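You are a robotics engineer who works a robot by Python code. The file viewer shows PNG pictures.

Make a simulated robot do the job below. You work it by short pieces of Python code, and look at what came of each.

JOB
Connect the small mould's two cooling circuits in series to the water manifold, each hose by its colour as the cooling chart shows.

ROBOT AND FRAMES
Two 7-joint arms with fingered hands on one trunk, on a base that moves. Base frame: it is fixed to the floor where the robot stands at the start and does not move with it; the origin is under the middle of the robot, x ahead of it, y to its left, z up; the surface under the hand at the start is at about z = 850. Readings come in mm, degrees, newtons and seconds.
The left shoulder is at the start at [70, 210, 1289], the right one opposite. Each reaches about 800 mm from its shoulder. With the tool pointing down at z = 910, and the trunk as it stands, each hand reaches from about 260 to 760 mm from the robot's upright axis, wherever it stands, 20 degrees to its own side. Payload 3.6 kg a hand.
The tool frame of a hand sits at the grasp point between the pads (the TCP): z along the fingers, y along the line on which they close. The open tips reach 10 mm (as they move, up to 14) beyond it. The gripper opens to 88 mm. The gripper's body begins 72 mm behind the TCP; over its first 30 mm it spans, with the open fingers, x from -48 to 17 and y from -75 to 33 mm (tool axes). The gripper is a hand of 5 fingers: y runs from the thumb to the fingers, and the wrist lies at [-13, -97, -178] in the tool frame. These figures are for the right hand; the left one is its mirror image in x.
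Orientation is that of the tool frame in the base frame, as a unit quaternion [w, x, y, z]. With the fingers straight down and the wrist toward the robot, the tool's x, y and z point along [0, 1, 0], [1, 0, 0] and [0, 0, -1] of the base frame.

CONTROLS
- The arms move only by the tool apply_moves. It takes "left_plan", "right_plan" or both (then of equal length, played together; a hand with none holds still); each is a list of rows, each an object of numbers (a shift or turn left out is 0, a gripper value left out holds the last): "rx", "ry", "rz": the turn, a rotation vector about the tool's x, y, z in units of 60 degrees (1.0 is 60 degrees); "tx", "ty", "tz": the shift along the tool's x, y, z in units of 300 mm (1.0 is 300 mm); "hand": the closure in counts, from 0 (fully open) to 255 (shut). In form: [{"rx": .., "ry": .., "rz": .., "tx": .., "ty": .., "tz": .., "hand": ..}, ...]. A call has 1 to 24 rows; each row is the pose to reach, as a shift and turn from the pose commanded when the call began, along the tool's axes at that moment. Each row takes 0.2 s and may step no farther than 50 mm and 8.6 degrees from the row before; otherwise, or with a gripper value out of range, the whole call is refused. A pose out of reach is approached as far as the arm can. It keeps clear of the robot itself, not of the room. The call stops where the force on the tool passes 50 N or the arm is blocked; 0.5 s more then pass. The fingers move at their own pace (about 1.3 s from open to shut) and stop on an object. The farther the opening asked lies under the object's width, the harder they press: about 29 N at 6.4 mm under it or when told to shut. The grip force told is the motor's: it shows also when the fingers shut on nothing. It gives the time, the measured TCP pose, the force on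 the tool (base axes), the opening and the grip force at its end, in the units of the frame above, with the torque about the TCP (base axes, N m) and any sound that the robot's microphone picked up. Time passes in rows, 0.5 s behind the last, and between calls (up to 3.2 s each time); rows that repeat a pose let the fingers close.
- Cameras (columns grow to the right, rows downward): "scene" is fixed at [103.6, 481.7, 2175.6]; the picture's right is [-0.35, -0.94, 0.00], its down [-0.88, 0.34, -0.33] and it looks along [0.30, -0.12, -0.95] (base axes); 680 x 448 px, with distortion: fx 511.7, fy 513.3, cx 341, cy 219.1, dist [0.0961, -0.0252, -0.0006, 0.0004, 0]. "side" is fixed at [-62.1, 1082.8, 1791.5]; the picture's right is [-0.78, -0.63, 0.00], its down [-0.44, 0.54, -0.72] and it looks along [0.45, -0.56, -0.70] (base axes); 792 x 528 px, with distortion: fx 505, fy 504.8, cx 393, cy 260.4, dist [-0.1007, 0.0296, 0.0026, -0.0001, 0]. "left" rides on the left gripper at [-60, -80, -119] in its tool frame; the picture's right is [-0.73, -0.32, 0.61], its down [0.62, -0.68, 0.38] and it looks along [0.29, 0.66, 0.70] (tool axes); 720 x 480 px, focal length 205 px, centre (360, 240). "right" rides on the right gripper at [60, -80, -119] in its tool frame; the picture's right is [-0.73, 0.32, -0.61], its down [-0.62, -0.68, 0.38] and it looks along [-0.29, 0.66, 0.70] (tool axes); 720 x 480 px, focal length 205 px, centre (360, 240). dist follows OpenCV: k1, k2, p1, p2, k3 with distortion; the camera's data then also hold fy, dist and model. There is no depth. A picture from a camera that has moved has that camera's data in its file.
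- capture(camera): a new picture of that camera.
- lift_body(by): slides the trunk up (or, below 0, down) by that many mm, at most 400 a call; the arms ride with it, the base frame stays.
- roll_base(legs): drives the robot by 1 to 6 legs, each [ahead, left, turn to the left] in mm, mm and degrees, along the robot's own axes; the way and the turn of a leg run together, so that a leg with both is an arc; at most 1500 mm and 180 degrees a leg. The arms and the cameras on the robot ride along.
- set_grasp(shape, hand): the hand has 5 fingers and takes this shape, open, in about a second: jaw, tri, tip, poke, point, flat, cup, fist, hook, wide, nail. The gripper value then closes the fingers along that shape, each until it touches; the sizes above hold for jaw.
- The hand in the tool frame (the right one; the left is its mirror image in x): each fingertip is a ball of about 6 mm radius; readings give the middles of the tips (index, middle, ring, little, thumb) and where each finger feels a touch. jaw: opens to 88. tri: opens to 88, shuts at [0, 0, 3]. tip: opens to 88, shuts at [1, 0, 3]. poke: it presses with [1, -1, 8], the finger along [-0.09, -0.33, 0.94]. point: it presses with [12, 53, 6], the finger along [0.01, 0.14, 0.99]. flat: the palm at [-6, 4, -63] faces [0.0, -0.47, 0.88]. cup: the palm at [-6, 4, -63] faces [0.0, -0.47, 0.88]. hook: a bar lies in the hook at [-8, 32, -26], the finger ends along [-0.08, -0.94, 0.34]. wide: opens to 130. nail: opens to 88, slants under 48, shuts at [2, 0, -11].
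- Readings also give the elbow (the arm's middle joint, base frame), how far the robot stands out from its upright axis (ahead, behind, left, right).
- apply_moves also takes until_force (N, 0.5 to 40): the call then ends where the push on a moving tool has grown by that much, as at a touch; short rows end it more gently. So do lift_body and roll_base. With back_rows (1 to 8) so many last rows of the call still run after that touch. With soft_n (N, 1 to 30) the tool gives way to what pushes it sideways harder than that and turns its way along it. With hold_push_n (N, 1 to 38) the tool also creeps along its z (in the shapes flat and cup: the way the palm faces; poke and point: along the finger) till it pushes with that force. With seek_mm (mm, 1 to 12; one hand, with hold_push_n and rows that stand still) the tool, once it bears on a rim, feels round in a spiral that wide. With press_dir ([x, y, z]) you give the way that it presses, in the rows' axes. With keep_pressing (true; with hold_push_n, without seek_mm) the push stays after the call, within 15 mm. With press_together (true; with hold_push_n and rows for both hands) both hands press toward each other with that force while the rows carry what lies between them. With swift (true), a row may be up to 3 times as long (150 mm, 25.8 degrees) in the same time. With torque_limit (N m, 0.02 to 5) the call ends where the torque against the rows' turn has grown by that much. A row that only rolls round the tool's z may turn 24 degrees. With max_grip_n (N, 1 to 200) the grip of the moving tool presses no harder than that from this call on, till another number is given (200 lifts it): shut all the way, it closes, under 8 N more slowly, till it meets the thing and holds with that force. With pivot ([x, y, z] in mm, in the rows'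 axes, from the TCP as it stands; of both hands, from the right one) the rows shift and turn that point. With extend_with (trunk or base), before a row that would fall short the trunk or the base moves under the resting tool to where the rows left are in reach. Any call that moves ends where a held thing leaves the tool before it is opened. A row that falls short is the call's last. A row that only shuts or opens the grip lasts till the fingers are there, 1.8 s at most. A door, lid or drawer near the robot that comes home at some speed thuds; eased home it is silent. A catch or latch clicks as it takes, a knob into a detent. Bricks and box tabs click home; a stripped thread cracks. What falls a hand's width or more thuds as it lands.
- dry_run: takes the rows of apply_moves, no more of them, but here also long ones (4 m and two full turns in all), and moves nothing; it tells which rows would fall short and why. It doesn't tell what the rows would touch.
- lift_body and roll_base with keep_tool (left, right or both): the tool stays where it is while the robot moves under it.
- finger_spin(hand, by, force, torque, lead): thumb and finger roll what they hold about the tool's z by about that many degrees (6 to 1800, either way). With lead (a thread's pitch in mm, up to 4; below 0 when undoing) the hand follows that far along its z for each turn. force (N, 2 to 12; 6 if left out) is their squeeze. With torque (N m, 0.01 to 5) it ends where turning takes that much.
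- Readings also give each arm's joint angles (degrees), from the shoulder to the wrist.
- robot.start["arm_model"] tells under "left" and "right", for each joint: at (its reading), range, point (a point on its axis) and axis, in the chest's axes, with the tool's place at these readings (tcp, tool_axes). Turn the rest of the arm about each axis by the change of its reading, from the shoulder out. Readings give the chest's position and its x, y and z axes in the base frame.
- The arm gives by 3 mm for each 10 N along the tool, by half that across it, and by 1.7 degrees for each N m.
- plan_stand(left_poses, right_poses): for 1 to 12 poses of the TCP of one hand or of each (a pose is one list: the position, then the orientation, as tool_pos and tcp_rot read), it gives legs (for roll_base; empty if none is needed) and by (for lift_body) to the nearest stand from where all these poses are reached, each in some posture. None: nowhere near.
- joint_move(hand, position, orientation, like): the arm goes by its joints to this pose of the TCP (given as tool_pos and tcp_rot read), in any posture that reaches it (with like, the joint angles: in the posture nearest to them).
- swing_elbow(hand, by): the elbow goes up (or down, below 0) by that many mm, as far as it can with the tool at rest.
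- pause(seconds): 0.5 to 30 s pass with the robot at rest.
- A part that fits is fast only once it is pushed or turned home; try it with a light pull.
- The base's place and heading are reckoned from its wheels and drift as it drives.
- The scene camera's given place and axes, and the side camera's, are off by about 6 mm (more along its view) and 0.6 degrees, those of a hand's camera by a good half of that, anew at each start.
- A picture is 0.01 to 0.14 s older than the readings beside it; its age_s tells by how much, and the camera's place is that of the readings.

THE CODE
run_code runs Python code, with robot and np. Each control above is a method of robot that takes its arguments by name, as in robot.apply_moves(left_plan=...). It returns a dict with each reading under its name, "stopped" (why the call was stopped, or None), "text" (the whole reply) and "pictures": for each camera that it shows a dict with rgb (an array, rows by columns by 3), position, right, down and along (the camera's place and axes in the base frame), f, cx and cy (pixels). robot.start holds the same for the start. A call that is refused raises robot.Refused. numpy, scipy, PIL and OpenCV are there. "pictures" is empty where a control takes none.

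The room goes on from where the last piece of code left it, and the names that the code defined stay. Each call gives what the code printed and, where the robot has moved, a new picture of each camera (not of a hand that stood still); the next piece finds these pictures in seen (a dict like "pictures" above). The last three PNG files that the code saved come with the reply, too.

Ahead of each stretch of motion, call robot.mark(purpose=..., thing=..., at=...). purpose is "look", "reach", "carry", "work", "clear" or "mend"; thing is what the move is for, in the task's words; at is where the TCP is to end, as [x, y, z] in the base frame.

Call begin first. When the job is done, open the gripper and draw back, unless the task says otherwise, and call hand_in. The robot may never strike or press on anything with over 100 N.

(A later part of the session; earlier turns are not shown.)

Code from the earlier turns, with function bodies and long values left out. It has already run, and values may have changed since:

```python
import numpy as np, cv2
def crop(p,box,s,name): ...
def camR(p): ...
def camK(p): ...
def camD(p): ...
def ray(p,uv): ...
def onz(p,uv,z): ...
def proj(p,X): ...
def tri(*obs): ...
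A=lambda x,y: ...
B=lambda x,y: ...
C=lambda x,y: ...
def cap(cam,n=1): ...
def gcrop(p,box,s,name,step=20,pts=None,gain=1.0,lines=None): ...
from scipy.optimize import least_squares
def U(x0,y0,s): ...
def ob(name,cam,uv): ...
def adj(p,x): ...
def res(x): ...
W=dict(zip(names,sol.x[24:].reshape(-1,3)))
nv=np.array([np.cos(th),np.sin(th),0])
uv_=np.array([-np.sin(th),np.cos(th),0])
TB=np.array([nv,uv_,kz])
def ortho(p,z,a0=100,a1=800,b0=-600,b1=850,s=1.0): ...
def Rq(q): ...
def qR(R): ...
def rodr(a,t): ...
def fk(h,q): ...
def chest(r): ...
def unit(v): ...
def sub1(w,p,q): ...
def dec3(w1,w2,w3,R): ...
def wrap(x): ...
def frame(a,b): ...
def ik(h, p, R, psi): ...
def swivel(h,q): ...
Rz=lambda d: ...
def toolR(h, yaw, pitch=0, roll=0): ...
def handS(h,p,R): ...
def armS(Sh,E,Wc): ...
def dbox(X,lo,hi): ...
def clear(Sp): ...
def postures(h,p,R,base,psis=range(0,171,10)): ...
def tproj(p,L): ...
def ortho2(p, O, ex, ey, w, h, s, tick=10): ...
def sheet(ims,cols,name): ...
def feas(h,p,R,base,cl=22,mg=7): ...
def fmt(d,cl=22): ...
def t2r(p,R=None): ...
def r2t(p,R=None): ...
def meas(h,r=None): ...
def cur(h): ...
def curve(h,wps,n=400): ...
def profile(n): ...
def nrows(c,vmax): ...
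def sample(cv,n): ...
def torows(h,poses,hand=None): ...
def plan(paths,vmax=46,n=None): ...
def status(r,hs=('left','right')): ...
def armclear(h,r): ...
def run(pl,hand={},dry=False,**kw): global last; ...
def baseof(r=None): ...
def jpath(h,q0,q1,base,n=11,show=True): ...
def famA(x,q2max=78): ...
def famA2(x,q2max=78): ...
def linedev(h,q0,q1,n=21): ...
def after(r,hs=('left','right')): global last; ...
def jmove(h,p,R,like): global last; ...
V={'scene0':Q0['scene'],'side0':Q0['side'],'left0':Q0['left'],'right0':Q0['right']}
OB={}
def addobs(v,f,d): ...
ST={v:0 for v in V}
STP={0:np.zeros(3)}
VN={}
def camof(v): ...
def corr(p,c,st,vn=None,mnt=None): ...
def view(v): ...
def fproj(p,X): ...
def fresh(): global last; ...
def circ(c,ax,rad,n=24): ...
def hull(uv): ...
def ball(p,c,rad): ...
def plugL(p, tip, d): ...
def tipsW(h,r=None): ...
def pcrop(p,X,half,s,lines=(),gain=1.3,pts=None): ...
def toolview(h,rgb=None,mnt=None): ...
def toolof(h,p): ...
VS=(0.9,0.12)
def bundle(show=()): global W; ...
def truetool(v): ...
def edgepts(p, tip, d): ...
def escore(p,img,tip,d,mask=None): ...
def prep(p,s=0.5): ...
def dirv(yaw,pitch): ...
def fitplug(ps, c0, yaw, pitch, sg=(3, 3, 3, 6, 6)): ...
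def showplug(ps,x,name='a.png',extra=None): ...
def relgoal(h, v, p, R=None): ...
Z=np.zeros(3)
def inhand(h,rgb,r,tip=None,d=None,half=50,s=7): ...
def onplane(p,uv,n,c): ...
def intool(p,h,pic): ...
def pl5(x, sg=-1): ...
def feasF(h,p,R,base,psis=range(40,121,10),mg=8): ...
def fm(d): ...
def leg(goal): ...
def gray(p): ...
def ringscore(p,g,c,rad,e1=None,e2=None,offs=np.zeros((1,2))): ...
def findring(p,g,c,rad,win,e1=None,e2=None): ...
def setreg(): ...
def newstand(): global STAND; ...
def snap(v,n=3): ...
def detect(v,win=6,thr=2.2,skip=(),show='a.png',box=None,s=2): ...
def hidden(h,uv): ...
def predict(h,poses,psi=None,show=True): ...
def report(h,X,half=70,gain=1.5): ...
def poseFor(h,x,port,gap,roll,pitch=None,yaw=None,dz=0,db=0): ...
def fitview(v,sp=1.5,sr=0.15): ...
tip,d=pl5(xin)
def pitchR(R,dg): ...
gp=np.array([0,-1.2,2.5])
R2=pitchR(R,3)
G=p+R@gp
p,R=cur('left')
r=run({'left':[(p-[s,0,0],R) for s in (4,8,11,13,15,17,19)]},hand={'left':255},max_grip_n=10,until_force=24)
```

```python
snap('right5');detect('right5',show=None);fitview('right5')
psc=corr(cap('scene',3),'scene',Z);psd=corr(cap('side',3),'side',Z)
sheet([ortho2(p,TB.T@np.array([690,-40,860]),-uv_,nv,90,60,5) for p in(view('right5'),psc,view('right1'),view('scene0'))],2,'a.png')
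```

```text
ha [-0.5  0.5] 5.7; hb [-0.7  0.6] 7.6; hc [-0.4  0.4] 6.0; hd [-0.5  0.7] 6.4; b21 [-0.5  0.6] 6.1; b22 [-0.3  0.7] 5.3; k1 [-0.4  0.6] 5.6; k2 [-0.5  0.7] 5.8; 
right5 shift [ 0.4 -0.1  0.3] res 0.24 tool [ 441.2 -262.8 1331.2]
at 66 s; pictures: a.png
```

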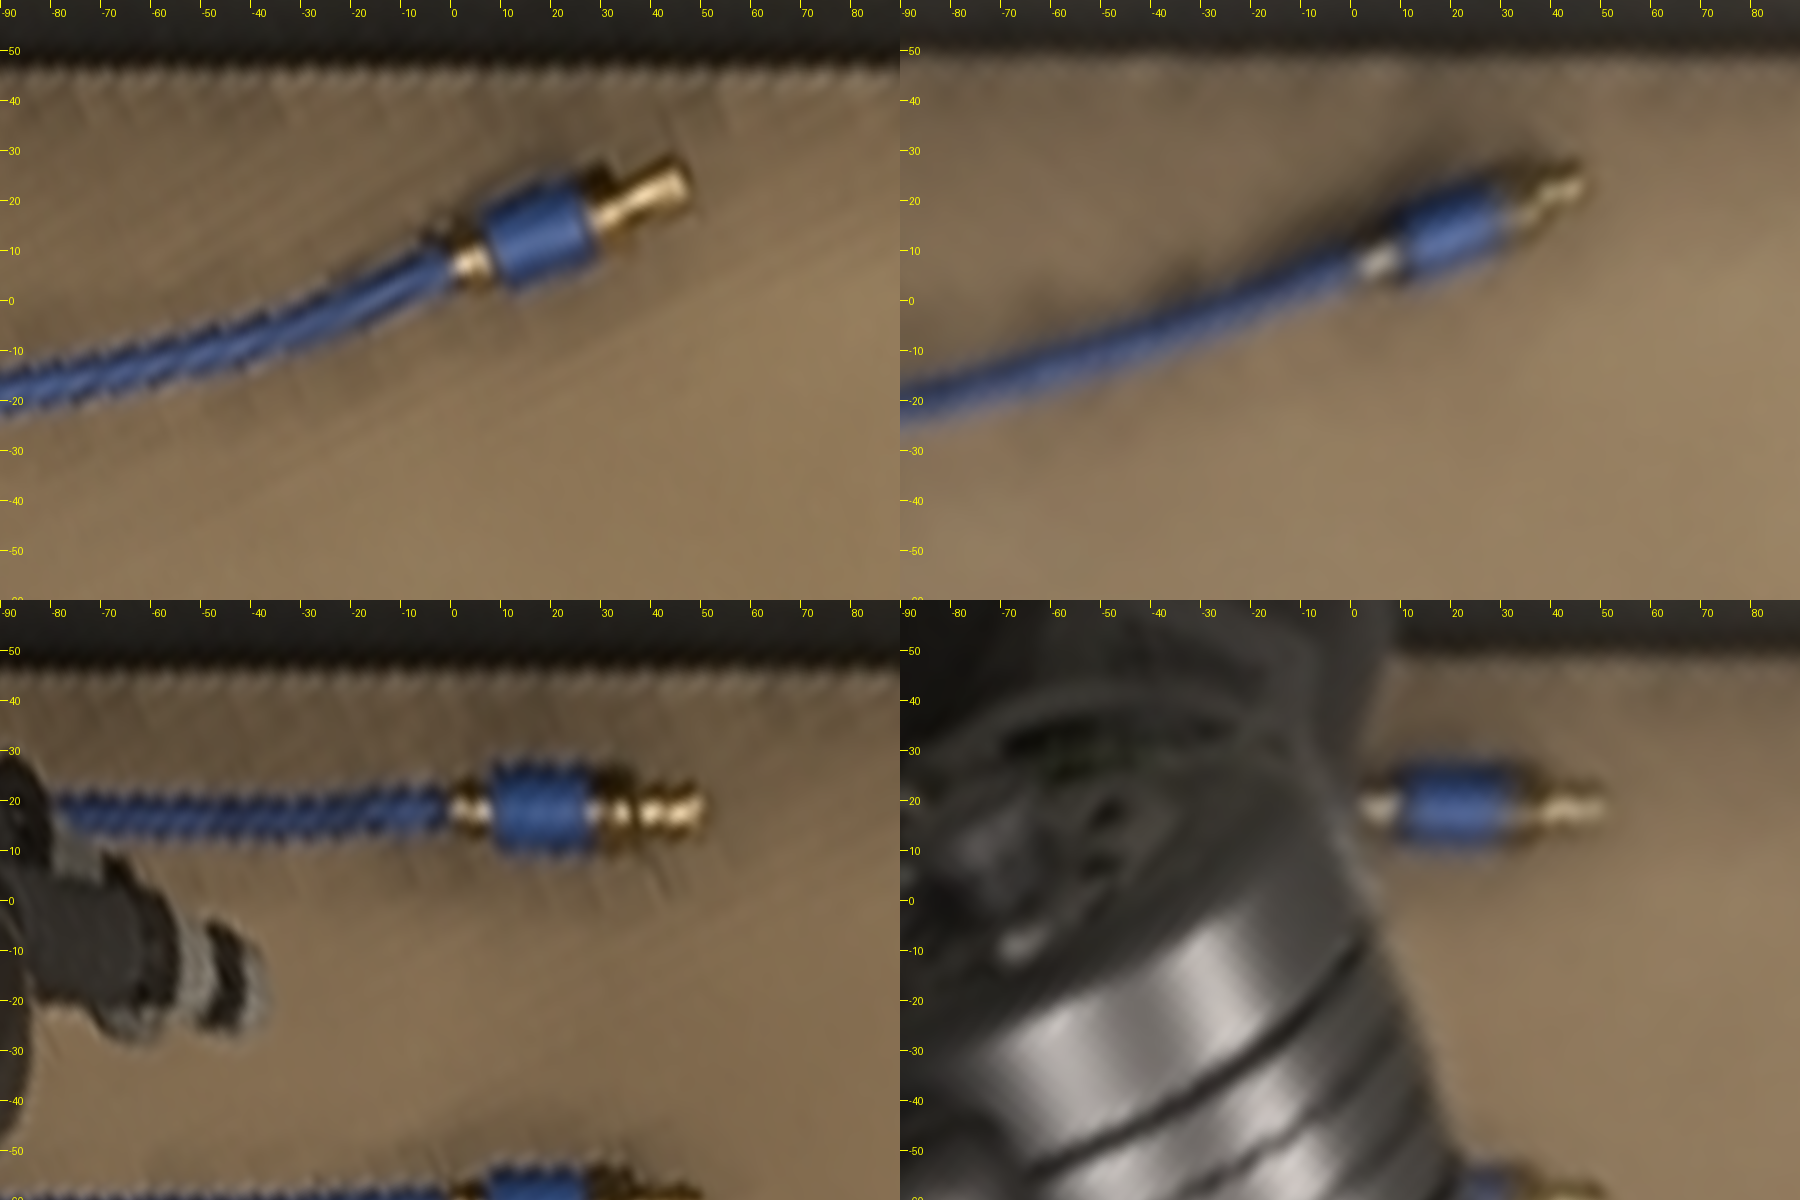

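```python
def fingerS(h,p,R,w):
    yt=w/2+6;s=1 if h=='right' else -1
    H=np.array([[7,yt,3,6.5],[8,yt+7,-7,7],[9,27+0.6*(yt-13),-28,8],[10,24+0.2*(yt-13),-57,10.5],[-7,yt+7,-7,7],[-7,27+0.6*(yt-13),-28,8],[-7,24,-57,10.5],[0,-yt,2,6.5],[5,18,-78,14]],float);H[:,0]*=s
    return np.c_[H[:,:3]@R.T+p,H[:,3]]
for pitch,roll in ((10,0),(10,-7),(12,-10)):
    R=toolR('left',-70,pitch,roll);Sp=fingerS('left',np.array([703.5,-58,861]),R,24);print(pitch,roll,(Sp[:,0]+Sp[:,3]),Sp[[0,7],2])
R2=toolR('left',-70,11,-7);b=baseof()
for base in [(b[0],b[1],b[2],z) for z in (1300,1250,1200)]+[(160,bb,-32,1401) for bb in (170,120)]+[(160,200,-40,1401),(160,200,-32,1330)]:
    print(np.round(base),fm(feasF('left',(703.5,-58,861),R2,base,range(40,101,10))),'|',fm(feasF('left',(690,-40,980),R2,base,range(40,101,10))))
for a in (110,160):
 for hd in (-10,-32):
  for bb in (450,520,600):
    base=(a,bb,hd,1401)
    print(base,'I20',fm(feasF('left',(540,698,903),toolR('left',0,6,20),base)),'| I32',fm(feasF('left',(540,698,903),toolR('left',0,6,32),base)))
```

```text
10 0 [729.5 736.3 741.1 737.5 731.2 735.7 730.8 693.2 731.5] [859.3 859. ]
10 -7 [729.5 735.1 737.5 730.7 730.4 732.4 724.4 693.6 722.4] [861.5 856.9]
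12 -10 [729.5 734.4 735.5 727.  729.9 730.7 721.  693.8 717.7] [862.7 855.9]
[ 166.  267.  -32. 1300.] 70:32 80:27 90:22 | -
[ 166.  267.  -32. 1250.] 50:51 60:45 | 40:103
[ 166.  267.  -32. 1200.] 50:25 | 40:63
[ 160  170  -32 1401] 60:90 70:82 80:72 | -
[ 160  120  -32 1401] 60:107 70:108 | -
[ 160  200  -40 1401] 60:103 70:94 80:85 | 50:64
[ 160  200  -32 1330] 60:95 70:87 80:77 | -
(110, 450, -10, 1401) I20 50:66 60:66 70:65 80:64 | I32 50:100 60:100 70:100 80:99
(110, 520, -10, 1401) I20 60:70 70:70 | I32 60:105 70:105 80:105 90:104
(110, 600, -10, 1401) I20 60:72 70:73 | I32 60:108 70:109 80:110 90:109
(110, 450, -32, 1401) I20 - | I32 -
(110, 520, -32, 1401) I20 50:72 60:72 | I32 50:105
(110, 600, -32, 1401) I20 60:76 70:76 | I32 50:109 60:109 70:109
(160, 450, -10, 1401) I20 60:69 70:69 | I32 50:103 60:103 70:103
(160, 520, -10, 1401) I20 60:74 70:74 | I32 60:108 70:108 80:108 90:107
(160, 600, -10, 1401) I20 60:76 70:77 | I32 60:109 70:107 80:106 90:106
(160, 450, -32, 1401) I20 - | I32 -
(160, 520, -32, 1401) I20 50:75 60:75 | I32 40:108
(160, 600, -32, 1401) I20 60:69 | I32 50:77 60:102 70:105
at 66 s; pictures: none, as the robot has not moved
```

```python
p,R=cur('left')
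pl=plan({'left':[(p+[-6,0,25],R),((548,325,975),toolR('left',-5,8,20)),((575,200,1010),toolR('left',-35,9,14)),((645,65,975),toolR('left',-68,11,4))]},vmax=42)
pl['left']=[(p,R)]+pl['left']
predict('left',pl['left'],psi=62);run(pl,dry=True)
```

```text
0 [562.1 337.9 901.8] 62 [  67.4   50.4 -130.9  115.1 -135.7   68.6   27.4] 12 arm 54 {'sign': 45, 'mould': 56, 'man': 8, 'wall': 120}
1 [558.2 337.9 917.4] 62 [  70.4   51.1 -132.7  118.6 -135.    69.9   28.6] 11 arm 51 {'sign': 40, 'mould': 57, 'man': 13, 'wall': 124}
2 [551.8 335.1 948.9] 62 [  76.9   52.  -136.1  125.2 -133.3   72.    31.6] 9 arm 46 {'sign': 39, 'mould': 62, 'man': 22, 'wall': 131}
3 [548.2 320.4 979.3] 62 [  84.1   49.6 -139.2  130.2 -130.1   73.6   34.3] 7 arm 37 {'sign': 45, 'mould': 80, 'man': 39, 'wall': 137}
4 [551.4 297.4 991.9] 62 [  87.3   44.4 -139.5  130.3 -127.4   75.    31.1] 6 arm 30 {'sign': 49, 'mould': 104, 'man': 46, 'wall': 140}
5 [ 557.7  266.7 1001.5] 62 [  89.6   38.5 -138.2  128.3 -123.8   75.8   26.5] 5 arm 26 {'sign': 56, 'mould': 131, 'man': 50, 'wall': 141}
6 [ 565.7  233.3 1007.7] 62 [  90.9   33.  -136.2  124.7 -120.7   76.3   20.5] 5 arm 26 {'sign': 64, 'mould': 156, 'man': 53, 'wall': 142}
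7 [ 574.4  202.  1010. ] 62 [  91.2   28.5 -134.4  120.4 -118.9   76.6   13.5] 4 arm 28 {'sign': 72, 'mould': 182, 'man': 54, 'wall': 137}
8 [ 584.1  174.1 1008.9] 62 [  90.6   24.6 -133.1  116.  -119.6   77.3    7.4] 4 arm 32 {'sign': 77, 'mould': 207, 'man': 61, 'wall': 126}
9 [ 596.4  146.4 1005.1] 62 [  89.5   21.2 -132.   110.8 -121.1   77.3    0.5] 4 arm 36 {'sign': 82, 'mould': 233, 'man': 64, 'wall': 112}
10 [610.9 119.  998.3] 62 [  87.9   18.2 -131.1  104.8 -123.4   76.4   -7. ] 5 arm 42 {'sign': 91, 'mould': 260, 'man': 69, 'wall': 97}
11 [627.2  91.9 988.3] 62 [  85.8   15.4 -130.4   97.8 -126.1   74.6  -14.9] 6 arm 48 {'sign': 103, 'mould': 286, 'man': 80, 'wall': 80}
12 [638.9  73.9 979.8] 62 [  84.1   13.4 -130.    92.5 -128.1   72.7  -20.3] 8 arm 53 {'sign': 113, 'mould': 304, 'man': 90, 'wall': 68}
13 [645.  65. 975.] 62 [  83.1   12.5 -129.8   89.7 -129.1   71.5  -23.1] 10 arm 56 {'sign': 119, 'mould': 313, 'man': 97, 'wall': 62}
every row is in reach
left fingertips at the last pose, as now bent (base frame): [[599.0, 278.0, 974.0], [589.0, 289.0, 971.0], [564.0, 300.0, 1026.0], [557.0, 308.0, 1028.0], [577.0, 268.0, 975.0]]
at 66 s; pictures: scene, side
```

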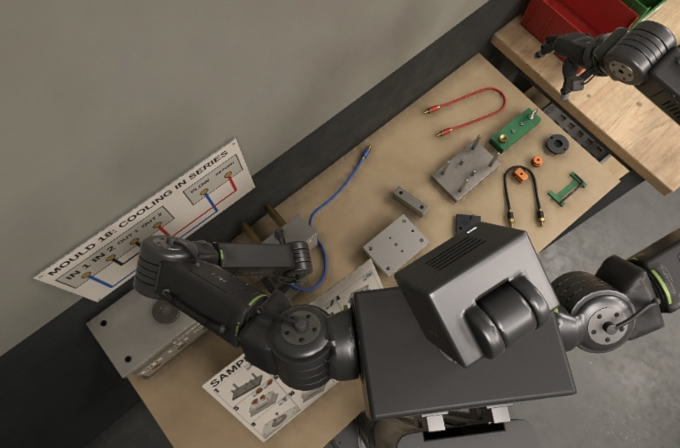

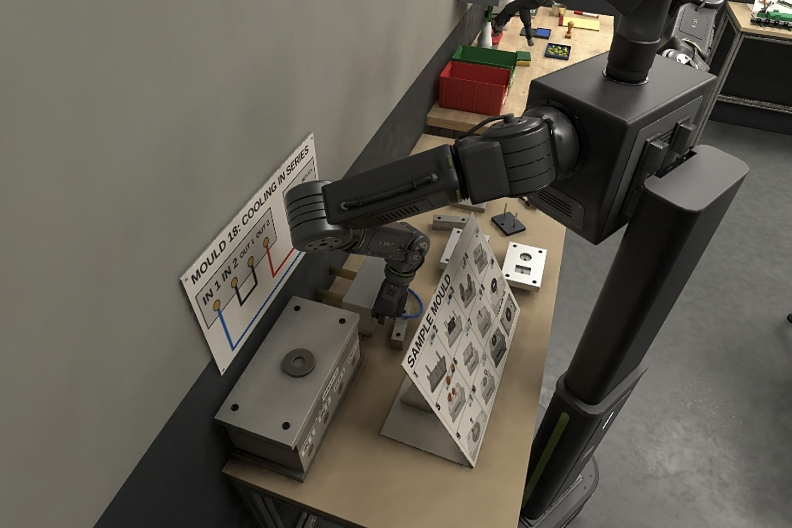

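```python
p,R=cur('left')
pl=plan({'left':[(p+[-6,0,25],R),((548,322,968),toolR('left',-5,7,26)),((570,200,995),toolR('left',-35,8,22)),((640,65,970),toolR('left',-68,11,8))]},vmax=42)
pl['left']=[(p,R)]+pl['left']
print(predict('left',pl['left'],psi=62,show=False))
robot.mark(purpose='clear',thing='blue hose plug in FLOW',at=[float(v) for v in t2r((640,65,970))])
r=run(pl,hand={'left':178})
report('left',(570,330,900),half=35)
```

```text
25.863291238242596
left rows 14 off [0.5 0.7 2.1] 0.49
t 72.2 stopped None trunk [69.7, 304.7, 1403.0] base [62.5, 310.0, -12.6]
left T [640.5  65.7 972.1] F [ 0.5 -0.1  0.2] w 25.7 g 0.1 q [83.1, 14.8, -128.7, 91.2, -128.9, 68.8, -23.9] sw 63 clr {'sign': 120, 'mould': 303, 'man': 93, 'wall': 50}
   left joints allow a turn about the tool's z of : [40.0, -360.0]
at 72 s; pictures: scene, left, side, a.png
```

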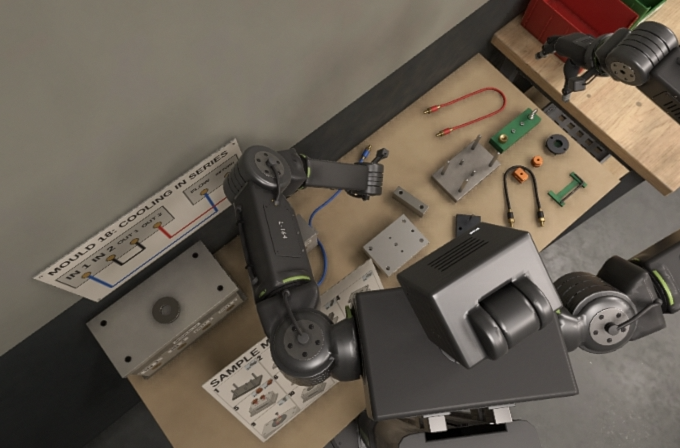

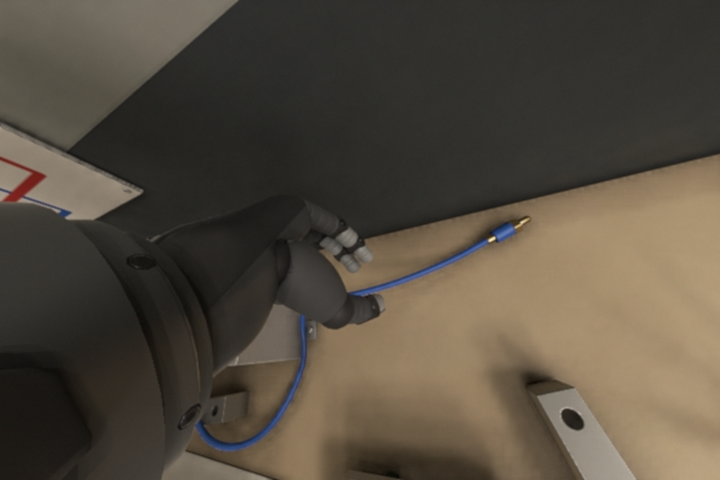

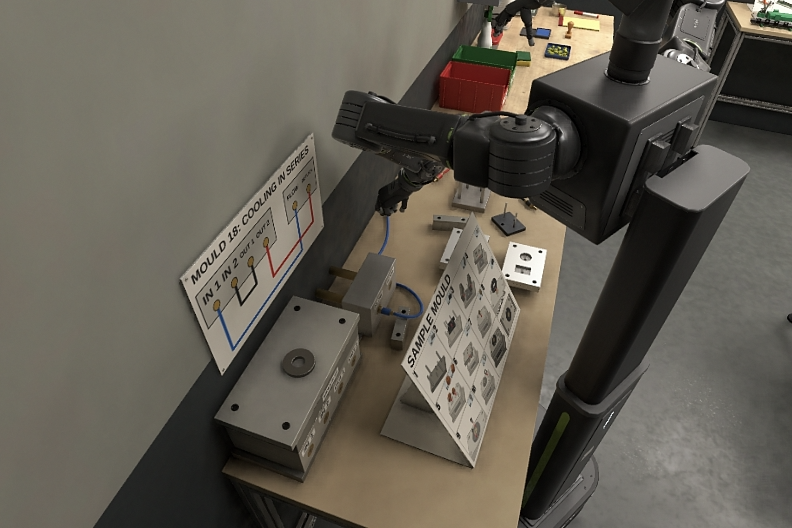

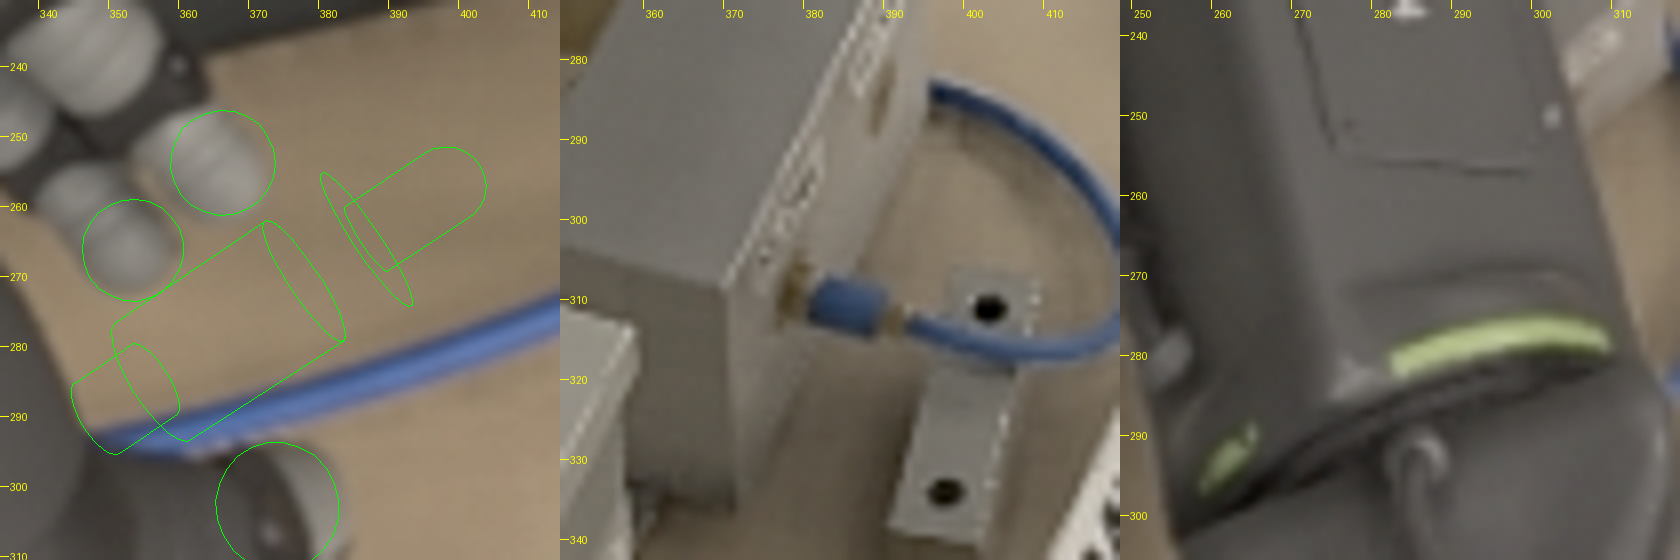

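```python
snap('left9');detect('left9',show=None);fitview('left9')
b=baseof();L=leg((b[0]-3,b[1]-110,b[2]));print(L)
robot.mark(purpose='reach',thing='blue hose, free plug',at=[float(v) for v in t2r((703,-58,861))])
r=after(robot.roll_base(legs=[L]));print(baseof())
newstand();snap('left10');snap('right6')
detect('left10',show='a.png');detect('right6',show=None)
def fitstand(vs):
    st=ST[vs[0]]
    def f(x):
        r=[]
        for i,v in enumerate(vs):
            ks=[k for k in OB if v in OB[k] and k in W];vn=x[3+6*i:9+6*i]
            if ks: r.append(((fproj(corr(V[v],camof(v),x[:3],vn),np.array([W[k] for k in ks]))-np.array([OB[k][v] for k in ks]))/0.5).ravel())
            r+=[vn[:3]/VS[0],np.degrees(vn[3:])/VS[1]]
        return np.concatenate(r+[(x[:3]-STP[st])/[15,15,1]])
    s=least_squares(f,np.r_[STP[st],np.zeros(6*len(vs))],x_scale='jac');STP[st]=s.x[:3]
    for i,v in enumerate(vs): VN[v]=s.x[3+6*i:9+6*i]
    setreg();print('stand',st,STP[st].round(2).tolist(),'cost',round(s.cost,1),[(v,truetool(v)[0]) for v in vs])
fitstand(['left10','right6'])
ps=[view(v) for v in('left10','left9','right6','right5')]+[psc]
xb=fitplug(ps,(703.5,-58,861),-70,-5,sg=(2,2,2,4,4));showplug(ps,xb,'b.png')
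```

```text
b21 [-0.3 -0.4] 7.0; bar2 [ 0.6 -0.1] 4.7; 
left9 shift [-0.1 -0.   0.5] res 0.06 tool [640.8  66.6 972.8]
[56.271945121963846, -94.56462442261741, 0.0]
t 74.3 stopped None trunk [102.6, 202.5, 1402.7] base [98.9, 202.6, -12.7]
left T [636.7 -42.4 972.2] F [-0.2 -0.7 -0.7] w 25.7 g 0.0 q [83.1, 14.9, -128.7, 91.2, -128.9, 68.7, -23.9] sw 63 clr {'sign': 187, 'mould': 357, 'man': 197, 'wall': 54}
right T [ 436.  -372.9 1333. ] F [-0.9 -0.3  0. ] w 87.6 g 0.1 q [123.5, 71.5, -109.0, 110.7, 87.3, -65.3, 28.5] sw 90 clr {'sign': 463, 'mould': 774, 'man': 680, 'wall': 271}
(np.float64(161.29138509271883), np.float64(158.5895493044266), np.float64(-32.400830266069725), np.float64(1402.7))
b21 [0.1 0.1] 5.6; 
b21 [ 1.4 -0.6] 5.4; b22 [ 1.6 -0.8] 4.5; k1 [ 1.6 -1.2] 5.2; k2 [ 0.9 -1. ] 5.7; 
stand 2 [-1.17, 1.26, -0.11] cost 0.8 [('left10', array([637.2, -42.8, 972.3])), ('right6', array([ 435.9, -371.3, 1333.3]))]
plug [702.7 -57.3 860.8 -65.3  -7.5] 188.5
at 74 s; pictures: scene, right, left, side, a.png, b.png
```

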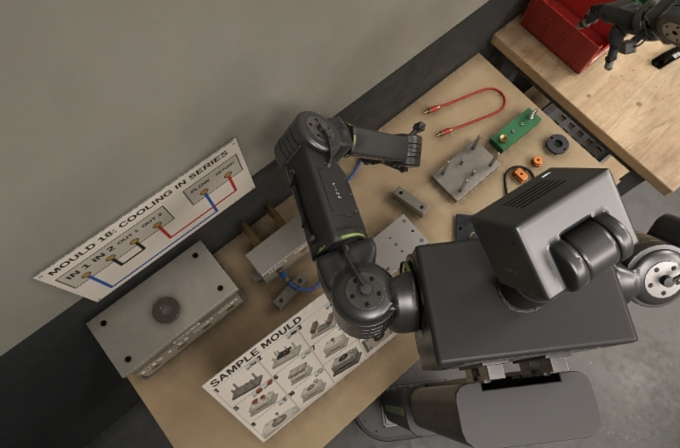

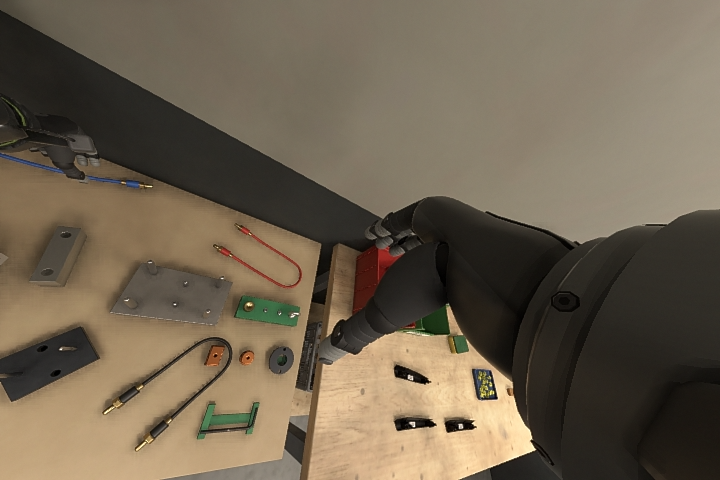

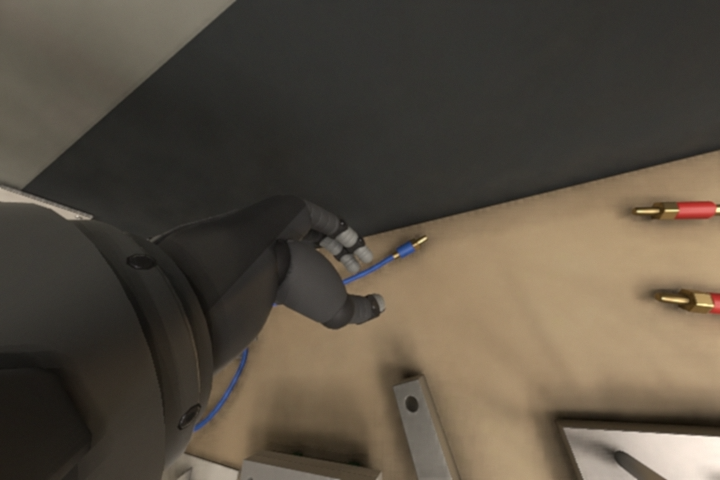

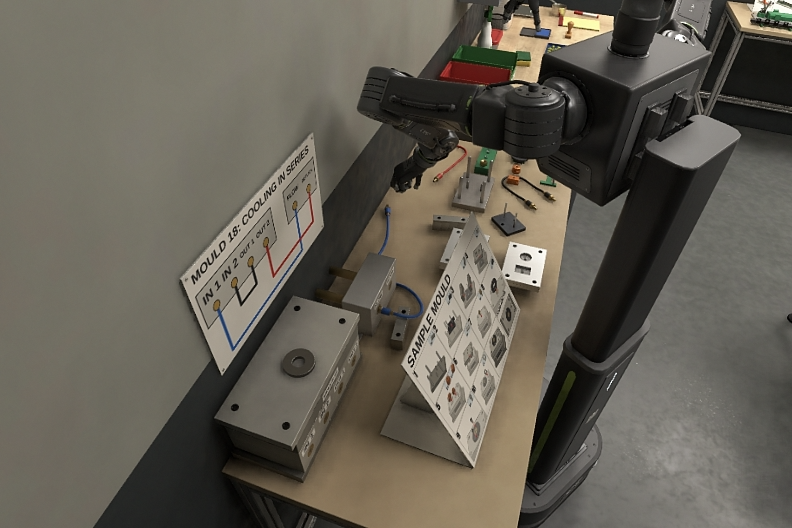

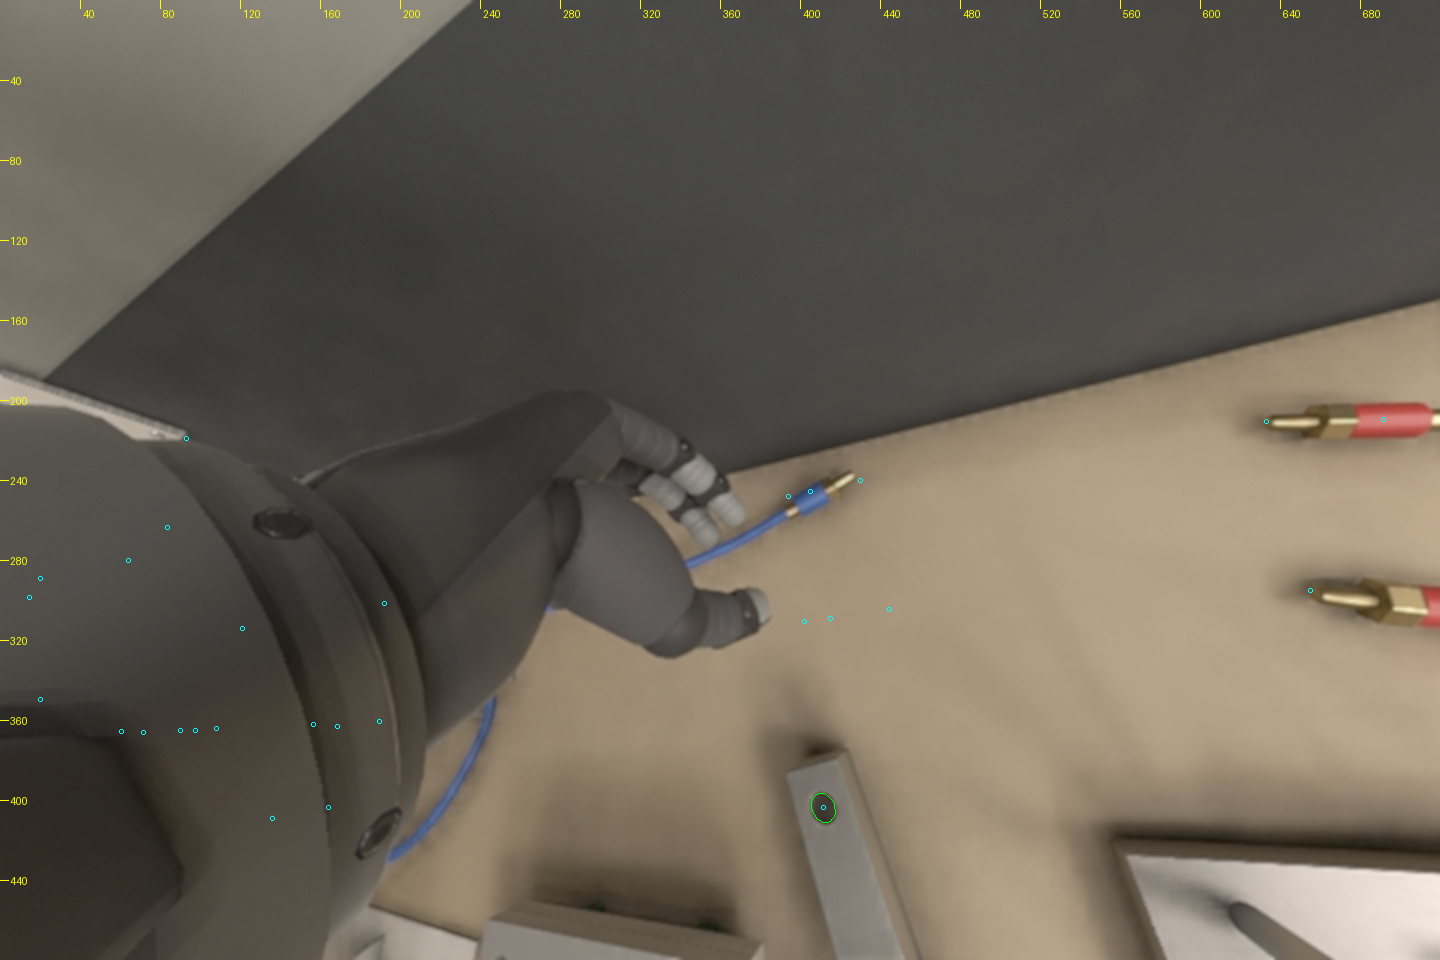

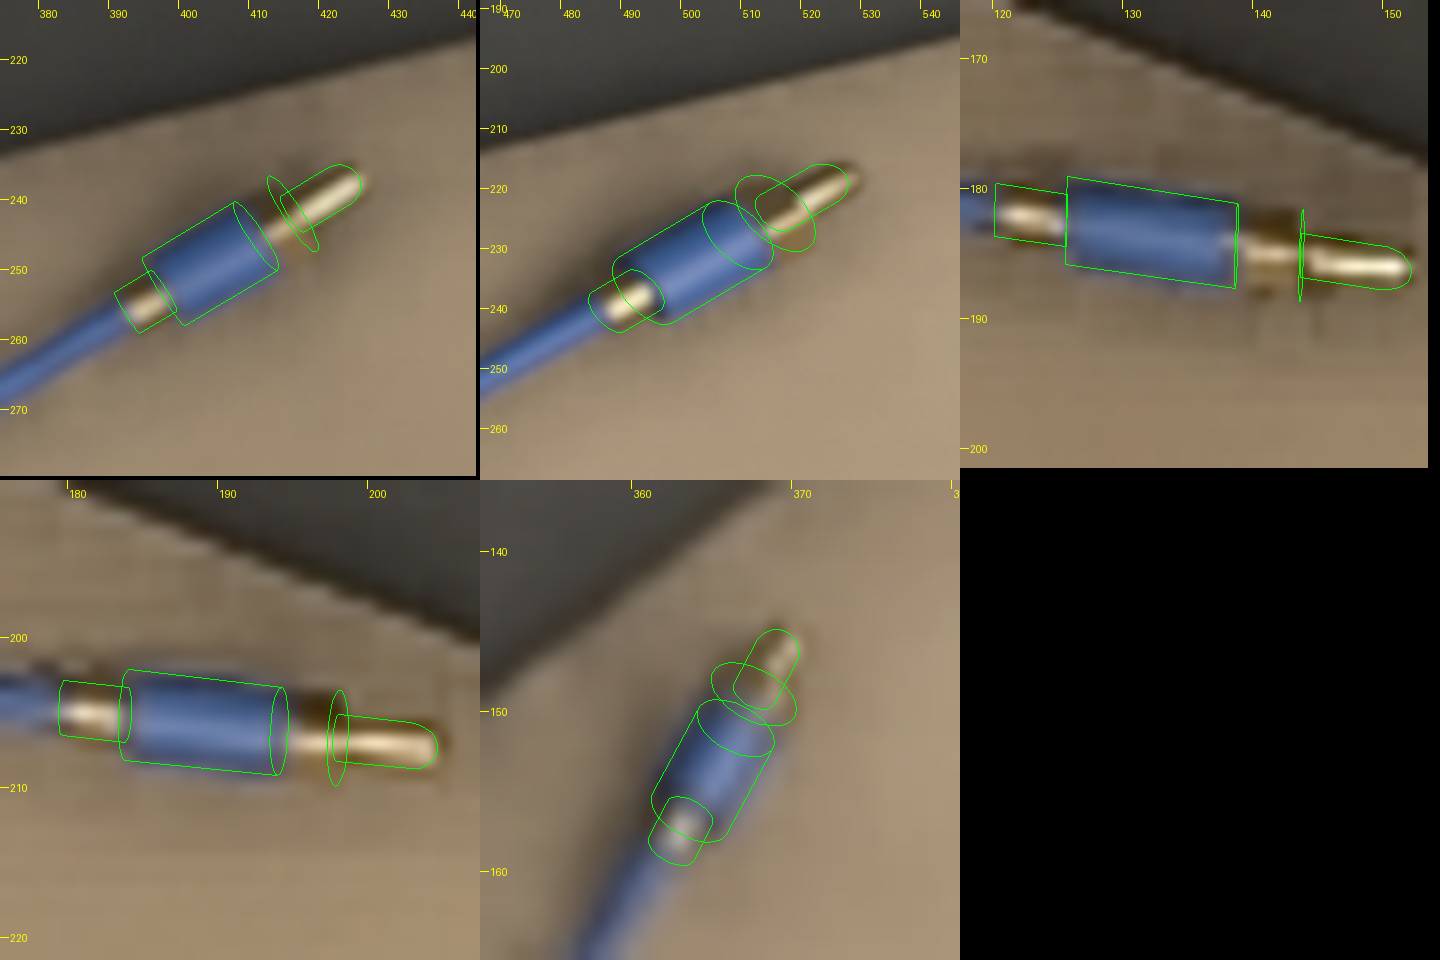

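```python
R2=toolR('left',-66.5,6,-6);dpl=dirv(-66.5,0)
C2=np.array([702.7,-57.3,0])-dpl*0.5
Pg=C2+[0,0,858.8]-R2@np.array([0,1.0,3.])
Sp=fingerS('left',Pg,R2,24);print(Pg,(Sp[:,0]+Sp[:,3]))
g=relgoal('left','left10',Pg+[-3,0,24],R2)
pl=plan({'left':[(g[0]+[-14,3,35],toolR('left',-67,8,0)),g]},vmax=28)
predict('left',pl['left'],psi=62);run(pl,dry=True)
r=run(pl,hand={'left':181})
snap('left11');detect('left11',show=None);fitview('left11')
x2=fitplug([view('left11')],xb[:3],-66.5,-7,sg=(2,2,0.3,3,1));showplug([view('left11')],x2,'b.png')
```

```text
[701.2 -57.1 861.7] [727.2 733.1 736.2 730.5 727.3 730.  723.1 691.5 722.8]
0 [644.3 -43.9 966. ] 62 [  82.1   13.4 -129.6   87.6 -128.4   67.8  -25.1] 13 arm 60 {'sign': 203, 'mould': 421, 'man': 198, 'wall': 61}
1 [659.5 -47.6 952.2] 62 [  79.5   11.4 -129.4   81.1 -128.5   67.8  -28.1] 13 arm 67 {'sign': 214, 'mould': 426, 'man': 201, 'wall': 47}
2 [675.8 -51.5 932.2] 62 [  75.6    8.3 -129.4   72.1 -128.8   67.5  -31.6] 14 arm 79 {'sign': 228, 'mould': 431, 'man': 205, 'wall': 33}
3 [688.4 -54.3 910. ] 62 [  70.9    4.2 -129.8   61.7 -129.6   67.4  -34.7] 14 arm 97 {'sign': 242, 'mould': 437, 'man': 210, 'wall': 21}
4 [694.6 -55.7 893.9] 62 [  67.1    0.8 -130.4   53.3 -130.2   67.2  -36.8] 14 arm 115 {'sign': 251, 'mould': 440, 'man': 213, 'wall': 16}
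5 [697.1 -56.2 885.6] 62 [  64.9   -1.2 -130.8   48.4 -130.5   66.8  -38.1] 14 arm 124 {'sign': 255, 'mould': 441, 'man': 214, 'wall': 14}
every row is in reach
left fingertips at the last pose, as now bent (base frame): [[698.0, 186.0, 884.0], [688.0, 197.0, 882.0], [652.0, 191.0, 929.0], [644.0, 197.0, 933.0], [664.0, 166.0, 881.0]]
left rows 6 off [ 0.3 -1.8  0.3] 0.4
t 76.0 stopped None trunk [104.1, 198.9, 1400.1] base [98.9, 202.6, -12.7]
left T [697.4 -58.  885.9] F [ 1.   0.3 -0.5] w 25.7 g 0.1 q [65.0, 0.0, -128.4, 50.2, -132.2, 68.5, -38.3] sw 65 clr {'sign': 125, 'mould': 330, 'man': 216, 'wall': 14}
   left joints allow a turn about the tool's z of : [50.0, -20.0]

Traceback (most recent call last):
  File "code63", line 10, in <module>
    snap('left11');detect('left11',show=None);fitview('left11')
                                              ~~~~~~~^^^^^^^^^^
  File "code51", line 6, in fitview
    s=least_squares(f,np.zeros(6),x_scale=[1,1,1,.003,.003,.003]);VN[v]=s.x;print(v,'shift',TB@s.x[:3],'res',np.abs(s.fun[:-6]).max().round(1)*.6,'tool',truetool(v)[0])
  File "code51", line 5, in <lambda>
    f=lambda x:np.r_[((fproj(corr(V[v],camof(v),STP[ST[v]],x),X)-uv)/0.6).ravel(),x[:3]/sp,np.degrees(x[3:])/sr]
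                       ~~~~~^^^^^^^^^^^^^^^^^^^^^^^^^^^^^^^^^^^^
  File "code20", line 27, in fproj
    Xc=(X-p['position'])@np.array([p['right'],p['down'],p['along']]).T;x=Xc[:,:2]/Xc[:,2:]
        ~^~~~~~~~~~~~~~
ValueError: operands could not be broadcast together with shapes (0,) (3,)
at 76 s; pictures: scene, left, side
```

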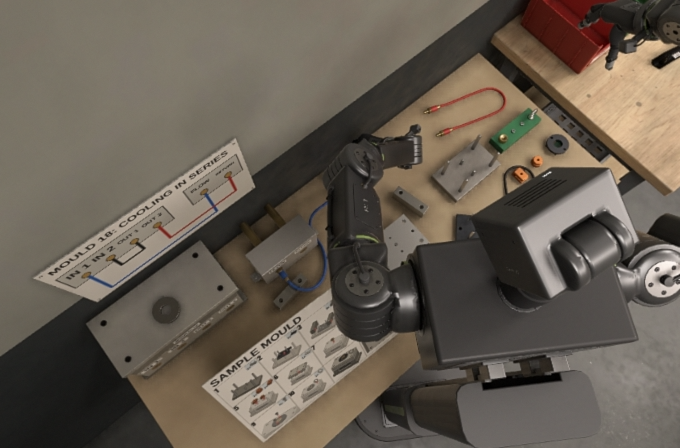

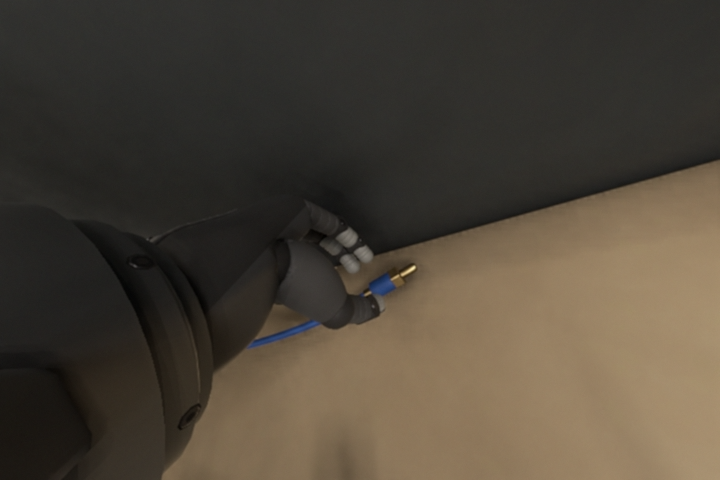

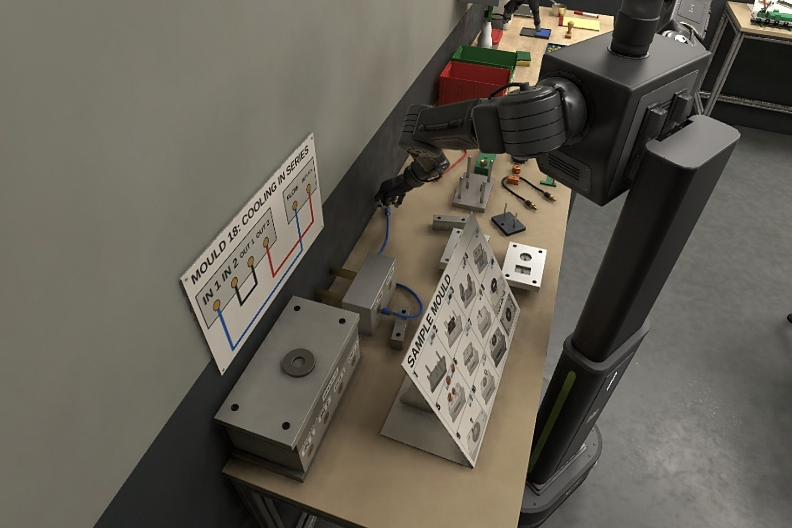

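```python
_fv=fitview
def fitview(v,**k):
    if any(v in OB[k_] for k_ in OB): _fv(v,**k)
    else: print(v,'no marks',truetool(v)[0])
fitview('left11')
x2=fitplug([view('left11')],xb[:3],-66.5,-7,sg=(2,2,0.3,3,1));showplug([view('left11'),view('left11')],x2,'b.png')
```

```text
left11 no marks [696.6 -57.8 886.2]
plug [701.  -58.  860.7 -62.9  -6.7] 31.2
at 76 s; pictures: b.png
```

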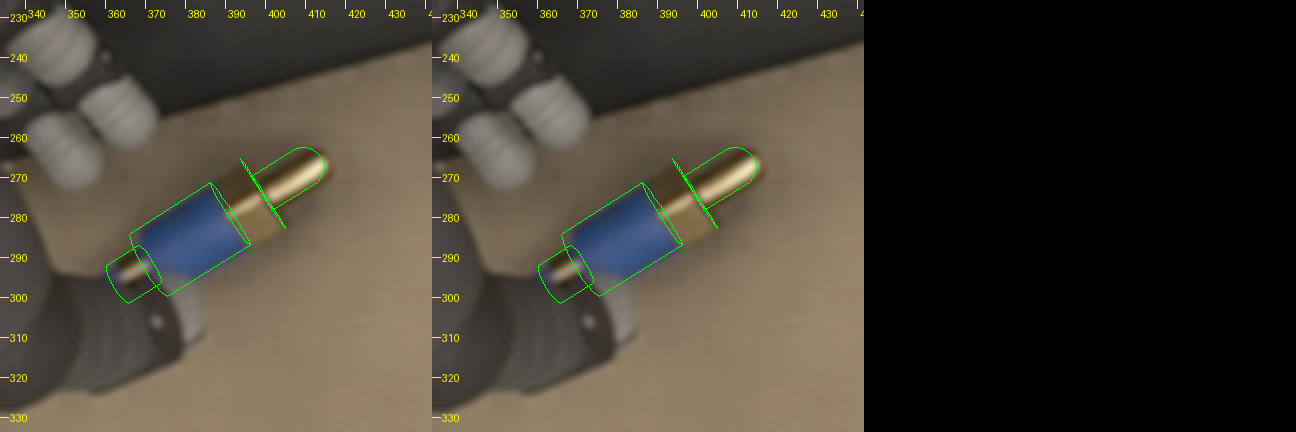

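```python
R2=toolR('left',-65,6,-6);dpl=dirv(-65,0)
Pg=np.array([701.3,-57.8,858.8])-dpl*1.0-R2@np.array([0,0.5,3.])
g=relgoal('left','left11',Pg,R2);print(g[0]-cur('left')[0])
r=run({'left':[(g[0]+[0,0,z],g[1]) for z in (16,8,4,2,0,-2,-4)]},until_force=2.0)
print(r['left_fingertips'])
inhand('left',cap('left',2)['rgb'],r,*pl5([34,0,2.8,0,12]),half=45,s=9).save('a.png')
```

```text
[  3.4   0.9 -24.5]
left rows 7 off [ 2.  -2.2  5.8] 0.18
t 78.0 stopped stopped in row 6 (left hand): the force on the tool changed by as much as was asked; the commanded pose now lies on the row's line, as far along as the tool got trunk [104.3, 199.1, 1399.9] base [98.9, 202.6, -12.7]
left T [702.5 -57.5 862.9] F [-0.3 -0.4  1.2] w 24.5 g 0.1 q [58.1, -2.6, -122.5, 38.5, -137.3, 66.0, -42.6] sw 72 clr {'sign': 90, 'mould': 317, 'man': 216, 'wall': 9}
   left_touch : [None, None, None, None, [3.5, -21.1, 10.7]]
   left joints allow a turn about the tool's z of : [50.0, -10.0]
   stopped in row 6 (left hand) : the force on the tool changed by as much as was asked; the commanded pose now lies on the row's line, as far along as the tool got
[[-8.9, 18.9, 3.2], [6.9, 18.5, 4.7], [21.1, -4.8, -46.6], [30.5, -6.4, -52.2], [-0.6, -20.0, 2.6]]
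at 78 s; pictures: scene, left, side, a.png
```

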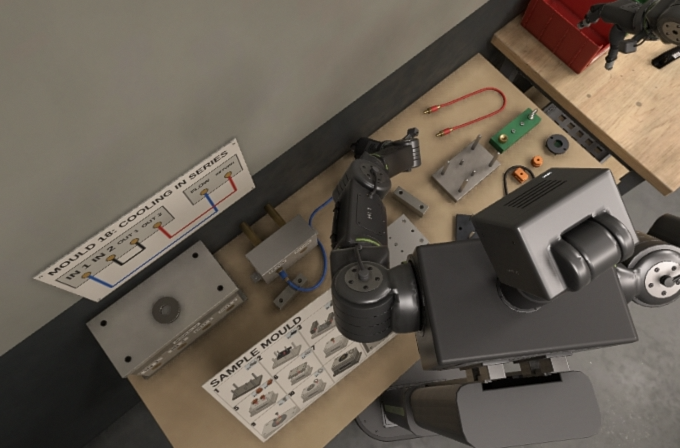

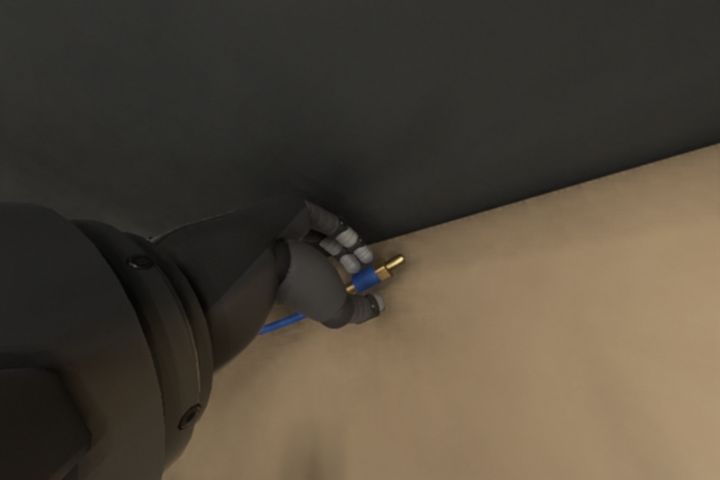

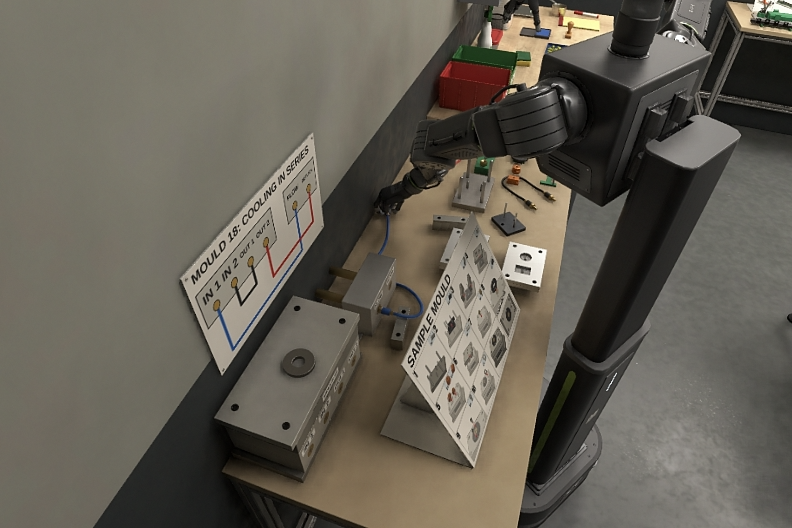

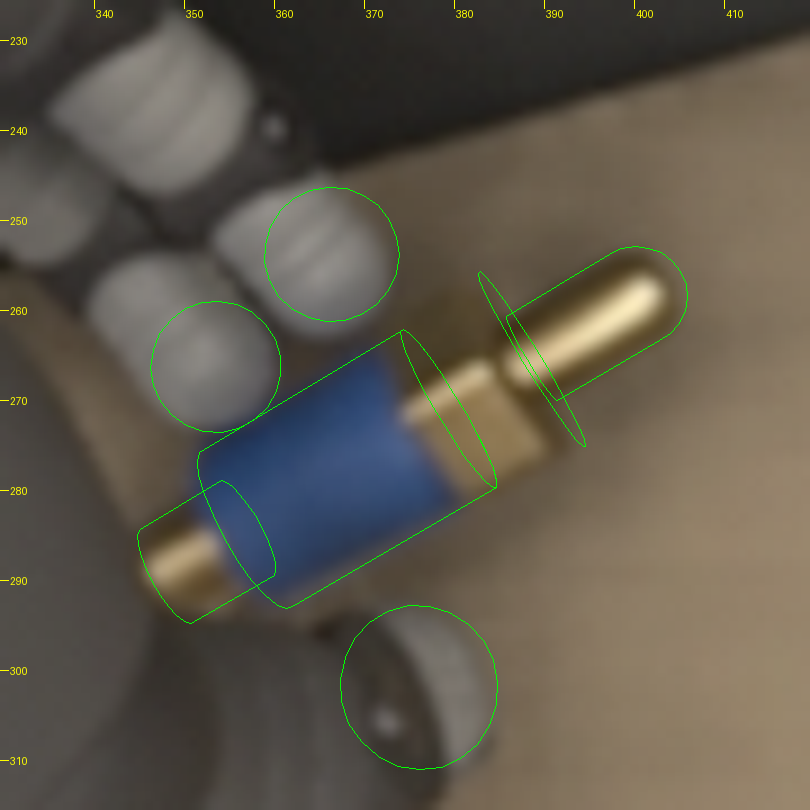

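```python
p,R=cur('left');th_=np.array([3.5,-21.1,10.7]);T=p+R@th_
R3=R@rodr(np.array([1.,0,0]),np.radians(3.0))
if (R3@np.array([0,1.,0]))[2]>(R@np.array([0,1.,0]))[2]: R3=R@rodr(np.array([1.,0,0]),np.radians(-3.0))
p3=T-R3@th_+[-0.7,-0.3,0];print(p3-p)
r=run({'left':[(p3,R3)]*3},hand={'left':[181,255,255]},max_grip_n=7)
print(r['left_fingertips'])
ims=[inhand('left',cap('left',1)['rgb'],r,*pl5([34,0,2.8,0,10]),half=40,s=7)]
tch=[t for t in r.get('left_touch',[]) if t];print(tch)
sheet(ims,1,'a.png')
```

```text
[-0.1 -0.1 -1. ]
left rows 3 off [-0.8 -0.9 -1. ] 0.4
t 79.8 stopped None trunk [104.1, 199.1, 1399.9] base [98.9, 202.6, -12.7]
left T [701.6 -58.5 860.9] F [ 0.7 -0.   0.6] w 11.9 g 6.6 q [58.9, -0.7, -121.2, 40.5, -135.6, 63.9, -44.3] sw 72 clr {'sign': 96, 'mould': 314, 'man': 215, 'wall': 9}
   left_mean force : [-0.07, 0.07, 0.37]
   left_touch : [[-7.3, 7.4, 3.9], [8.3, 8.2, 1.8], None, None, [-0.3, -10.3, 3.2]]
   right_mean force : [0.02, -0.02, -0.07]
   left joints allow a turn about the tool's z of : [50.0, -10.0]
[[-7.6, 10.7, 2.1], [8.0, 10.9, 2.9], [21.7, -5.7, -51.7], [29.9, -6.4, -57.3], [0.4, -14.2, 3.1]]
[[-7.3, 7.4, 3.9], [8.3, 8.2, 1.8], [-0.3, -10.3, 3.2]]
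at 80 s; pictures: scene, left, side, a.png
```

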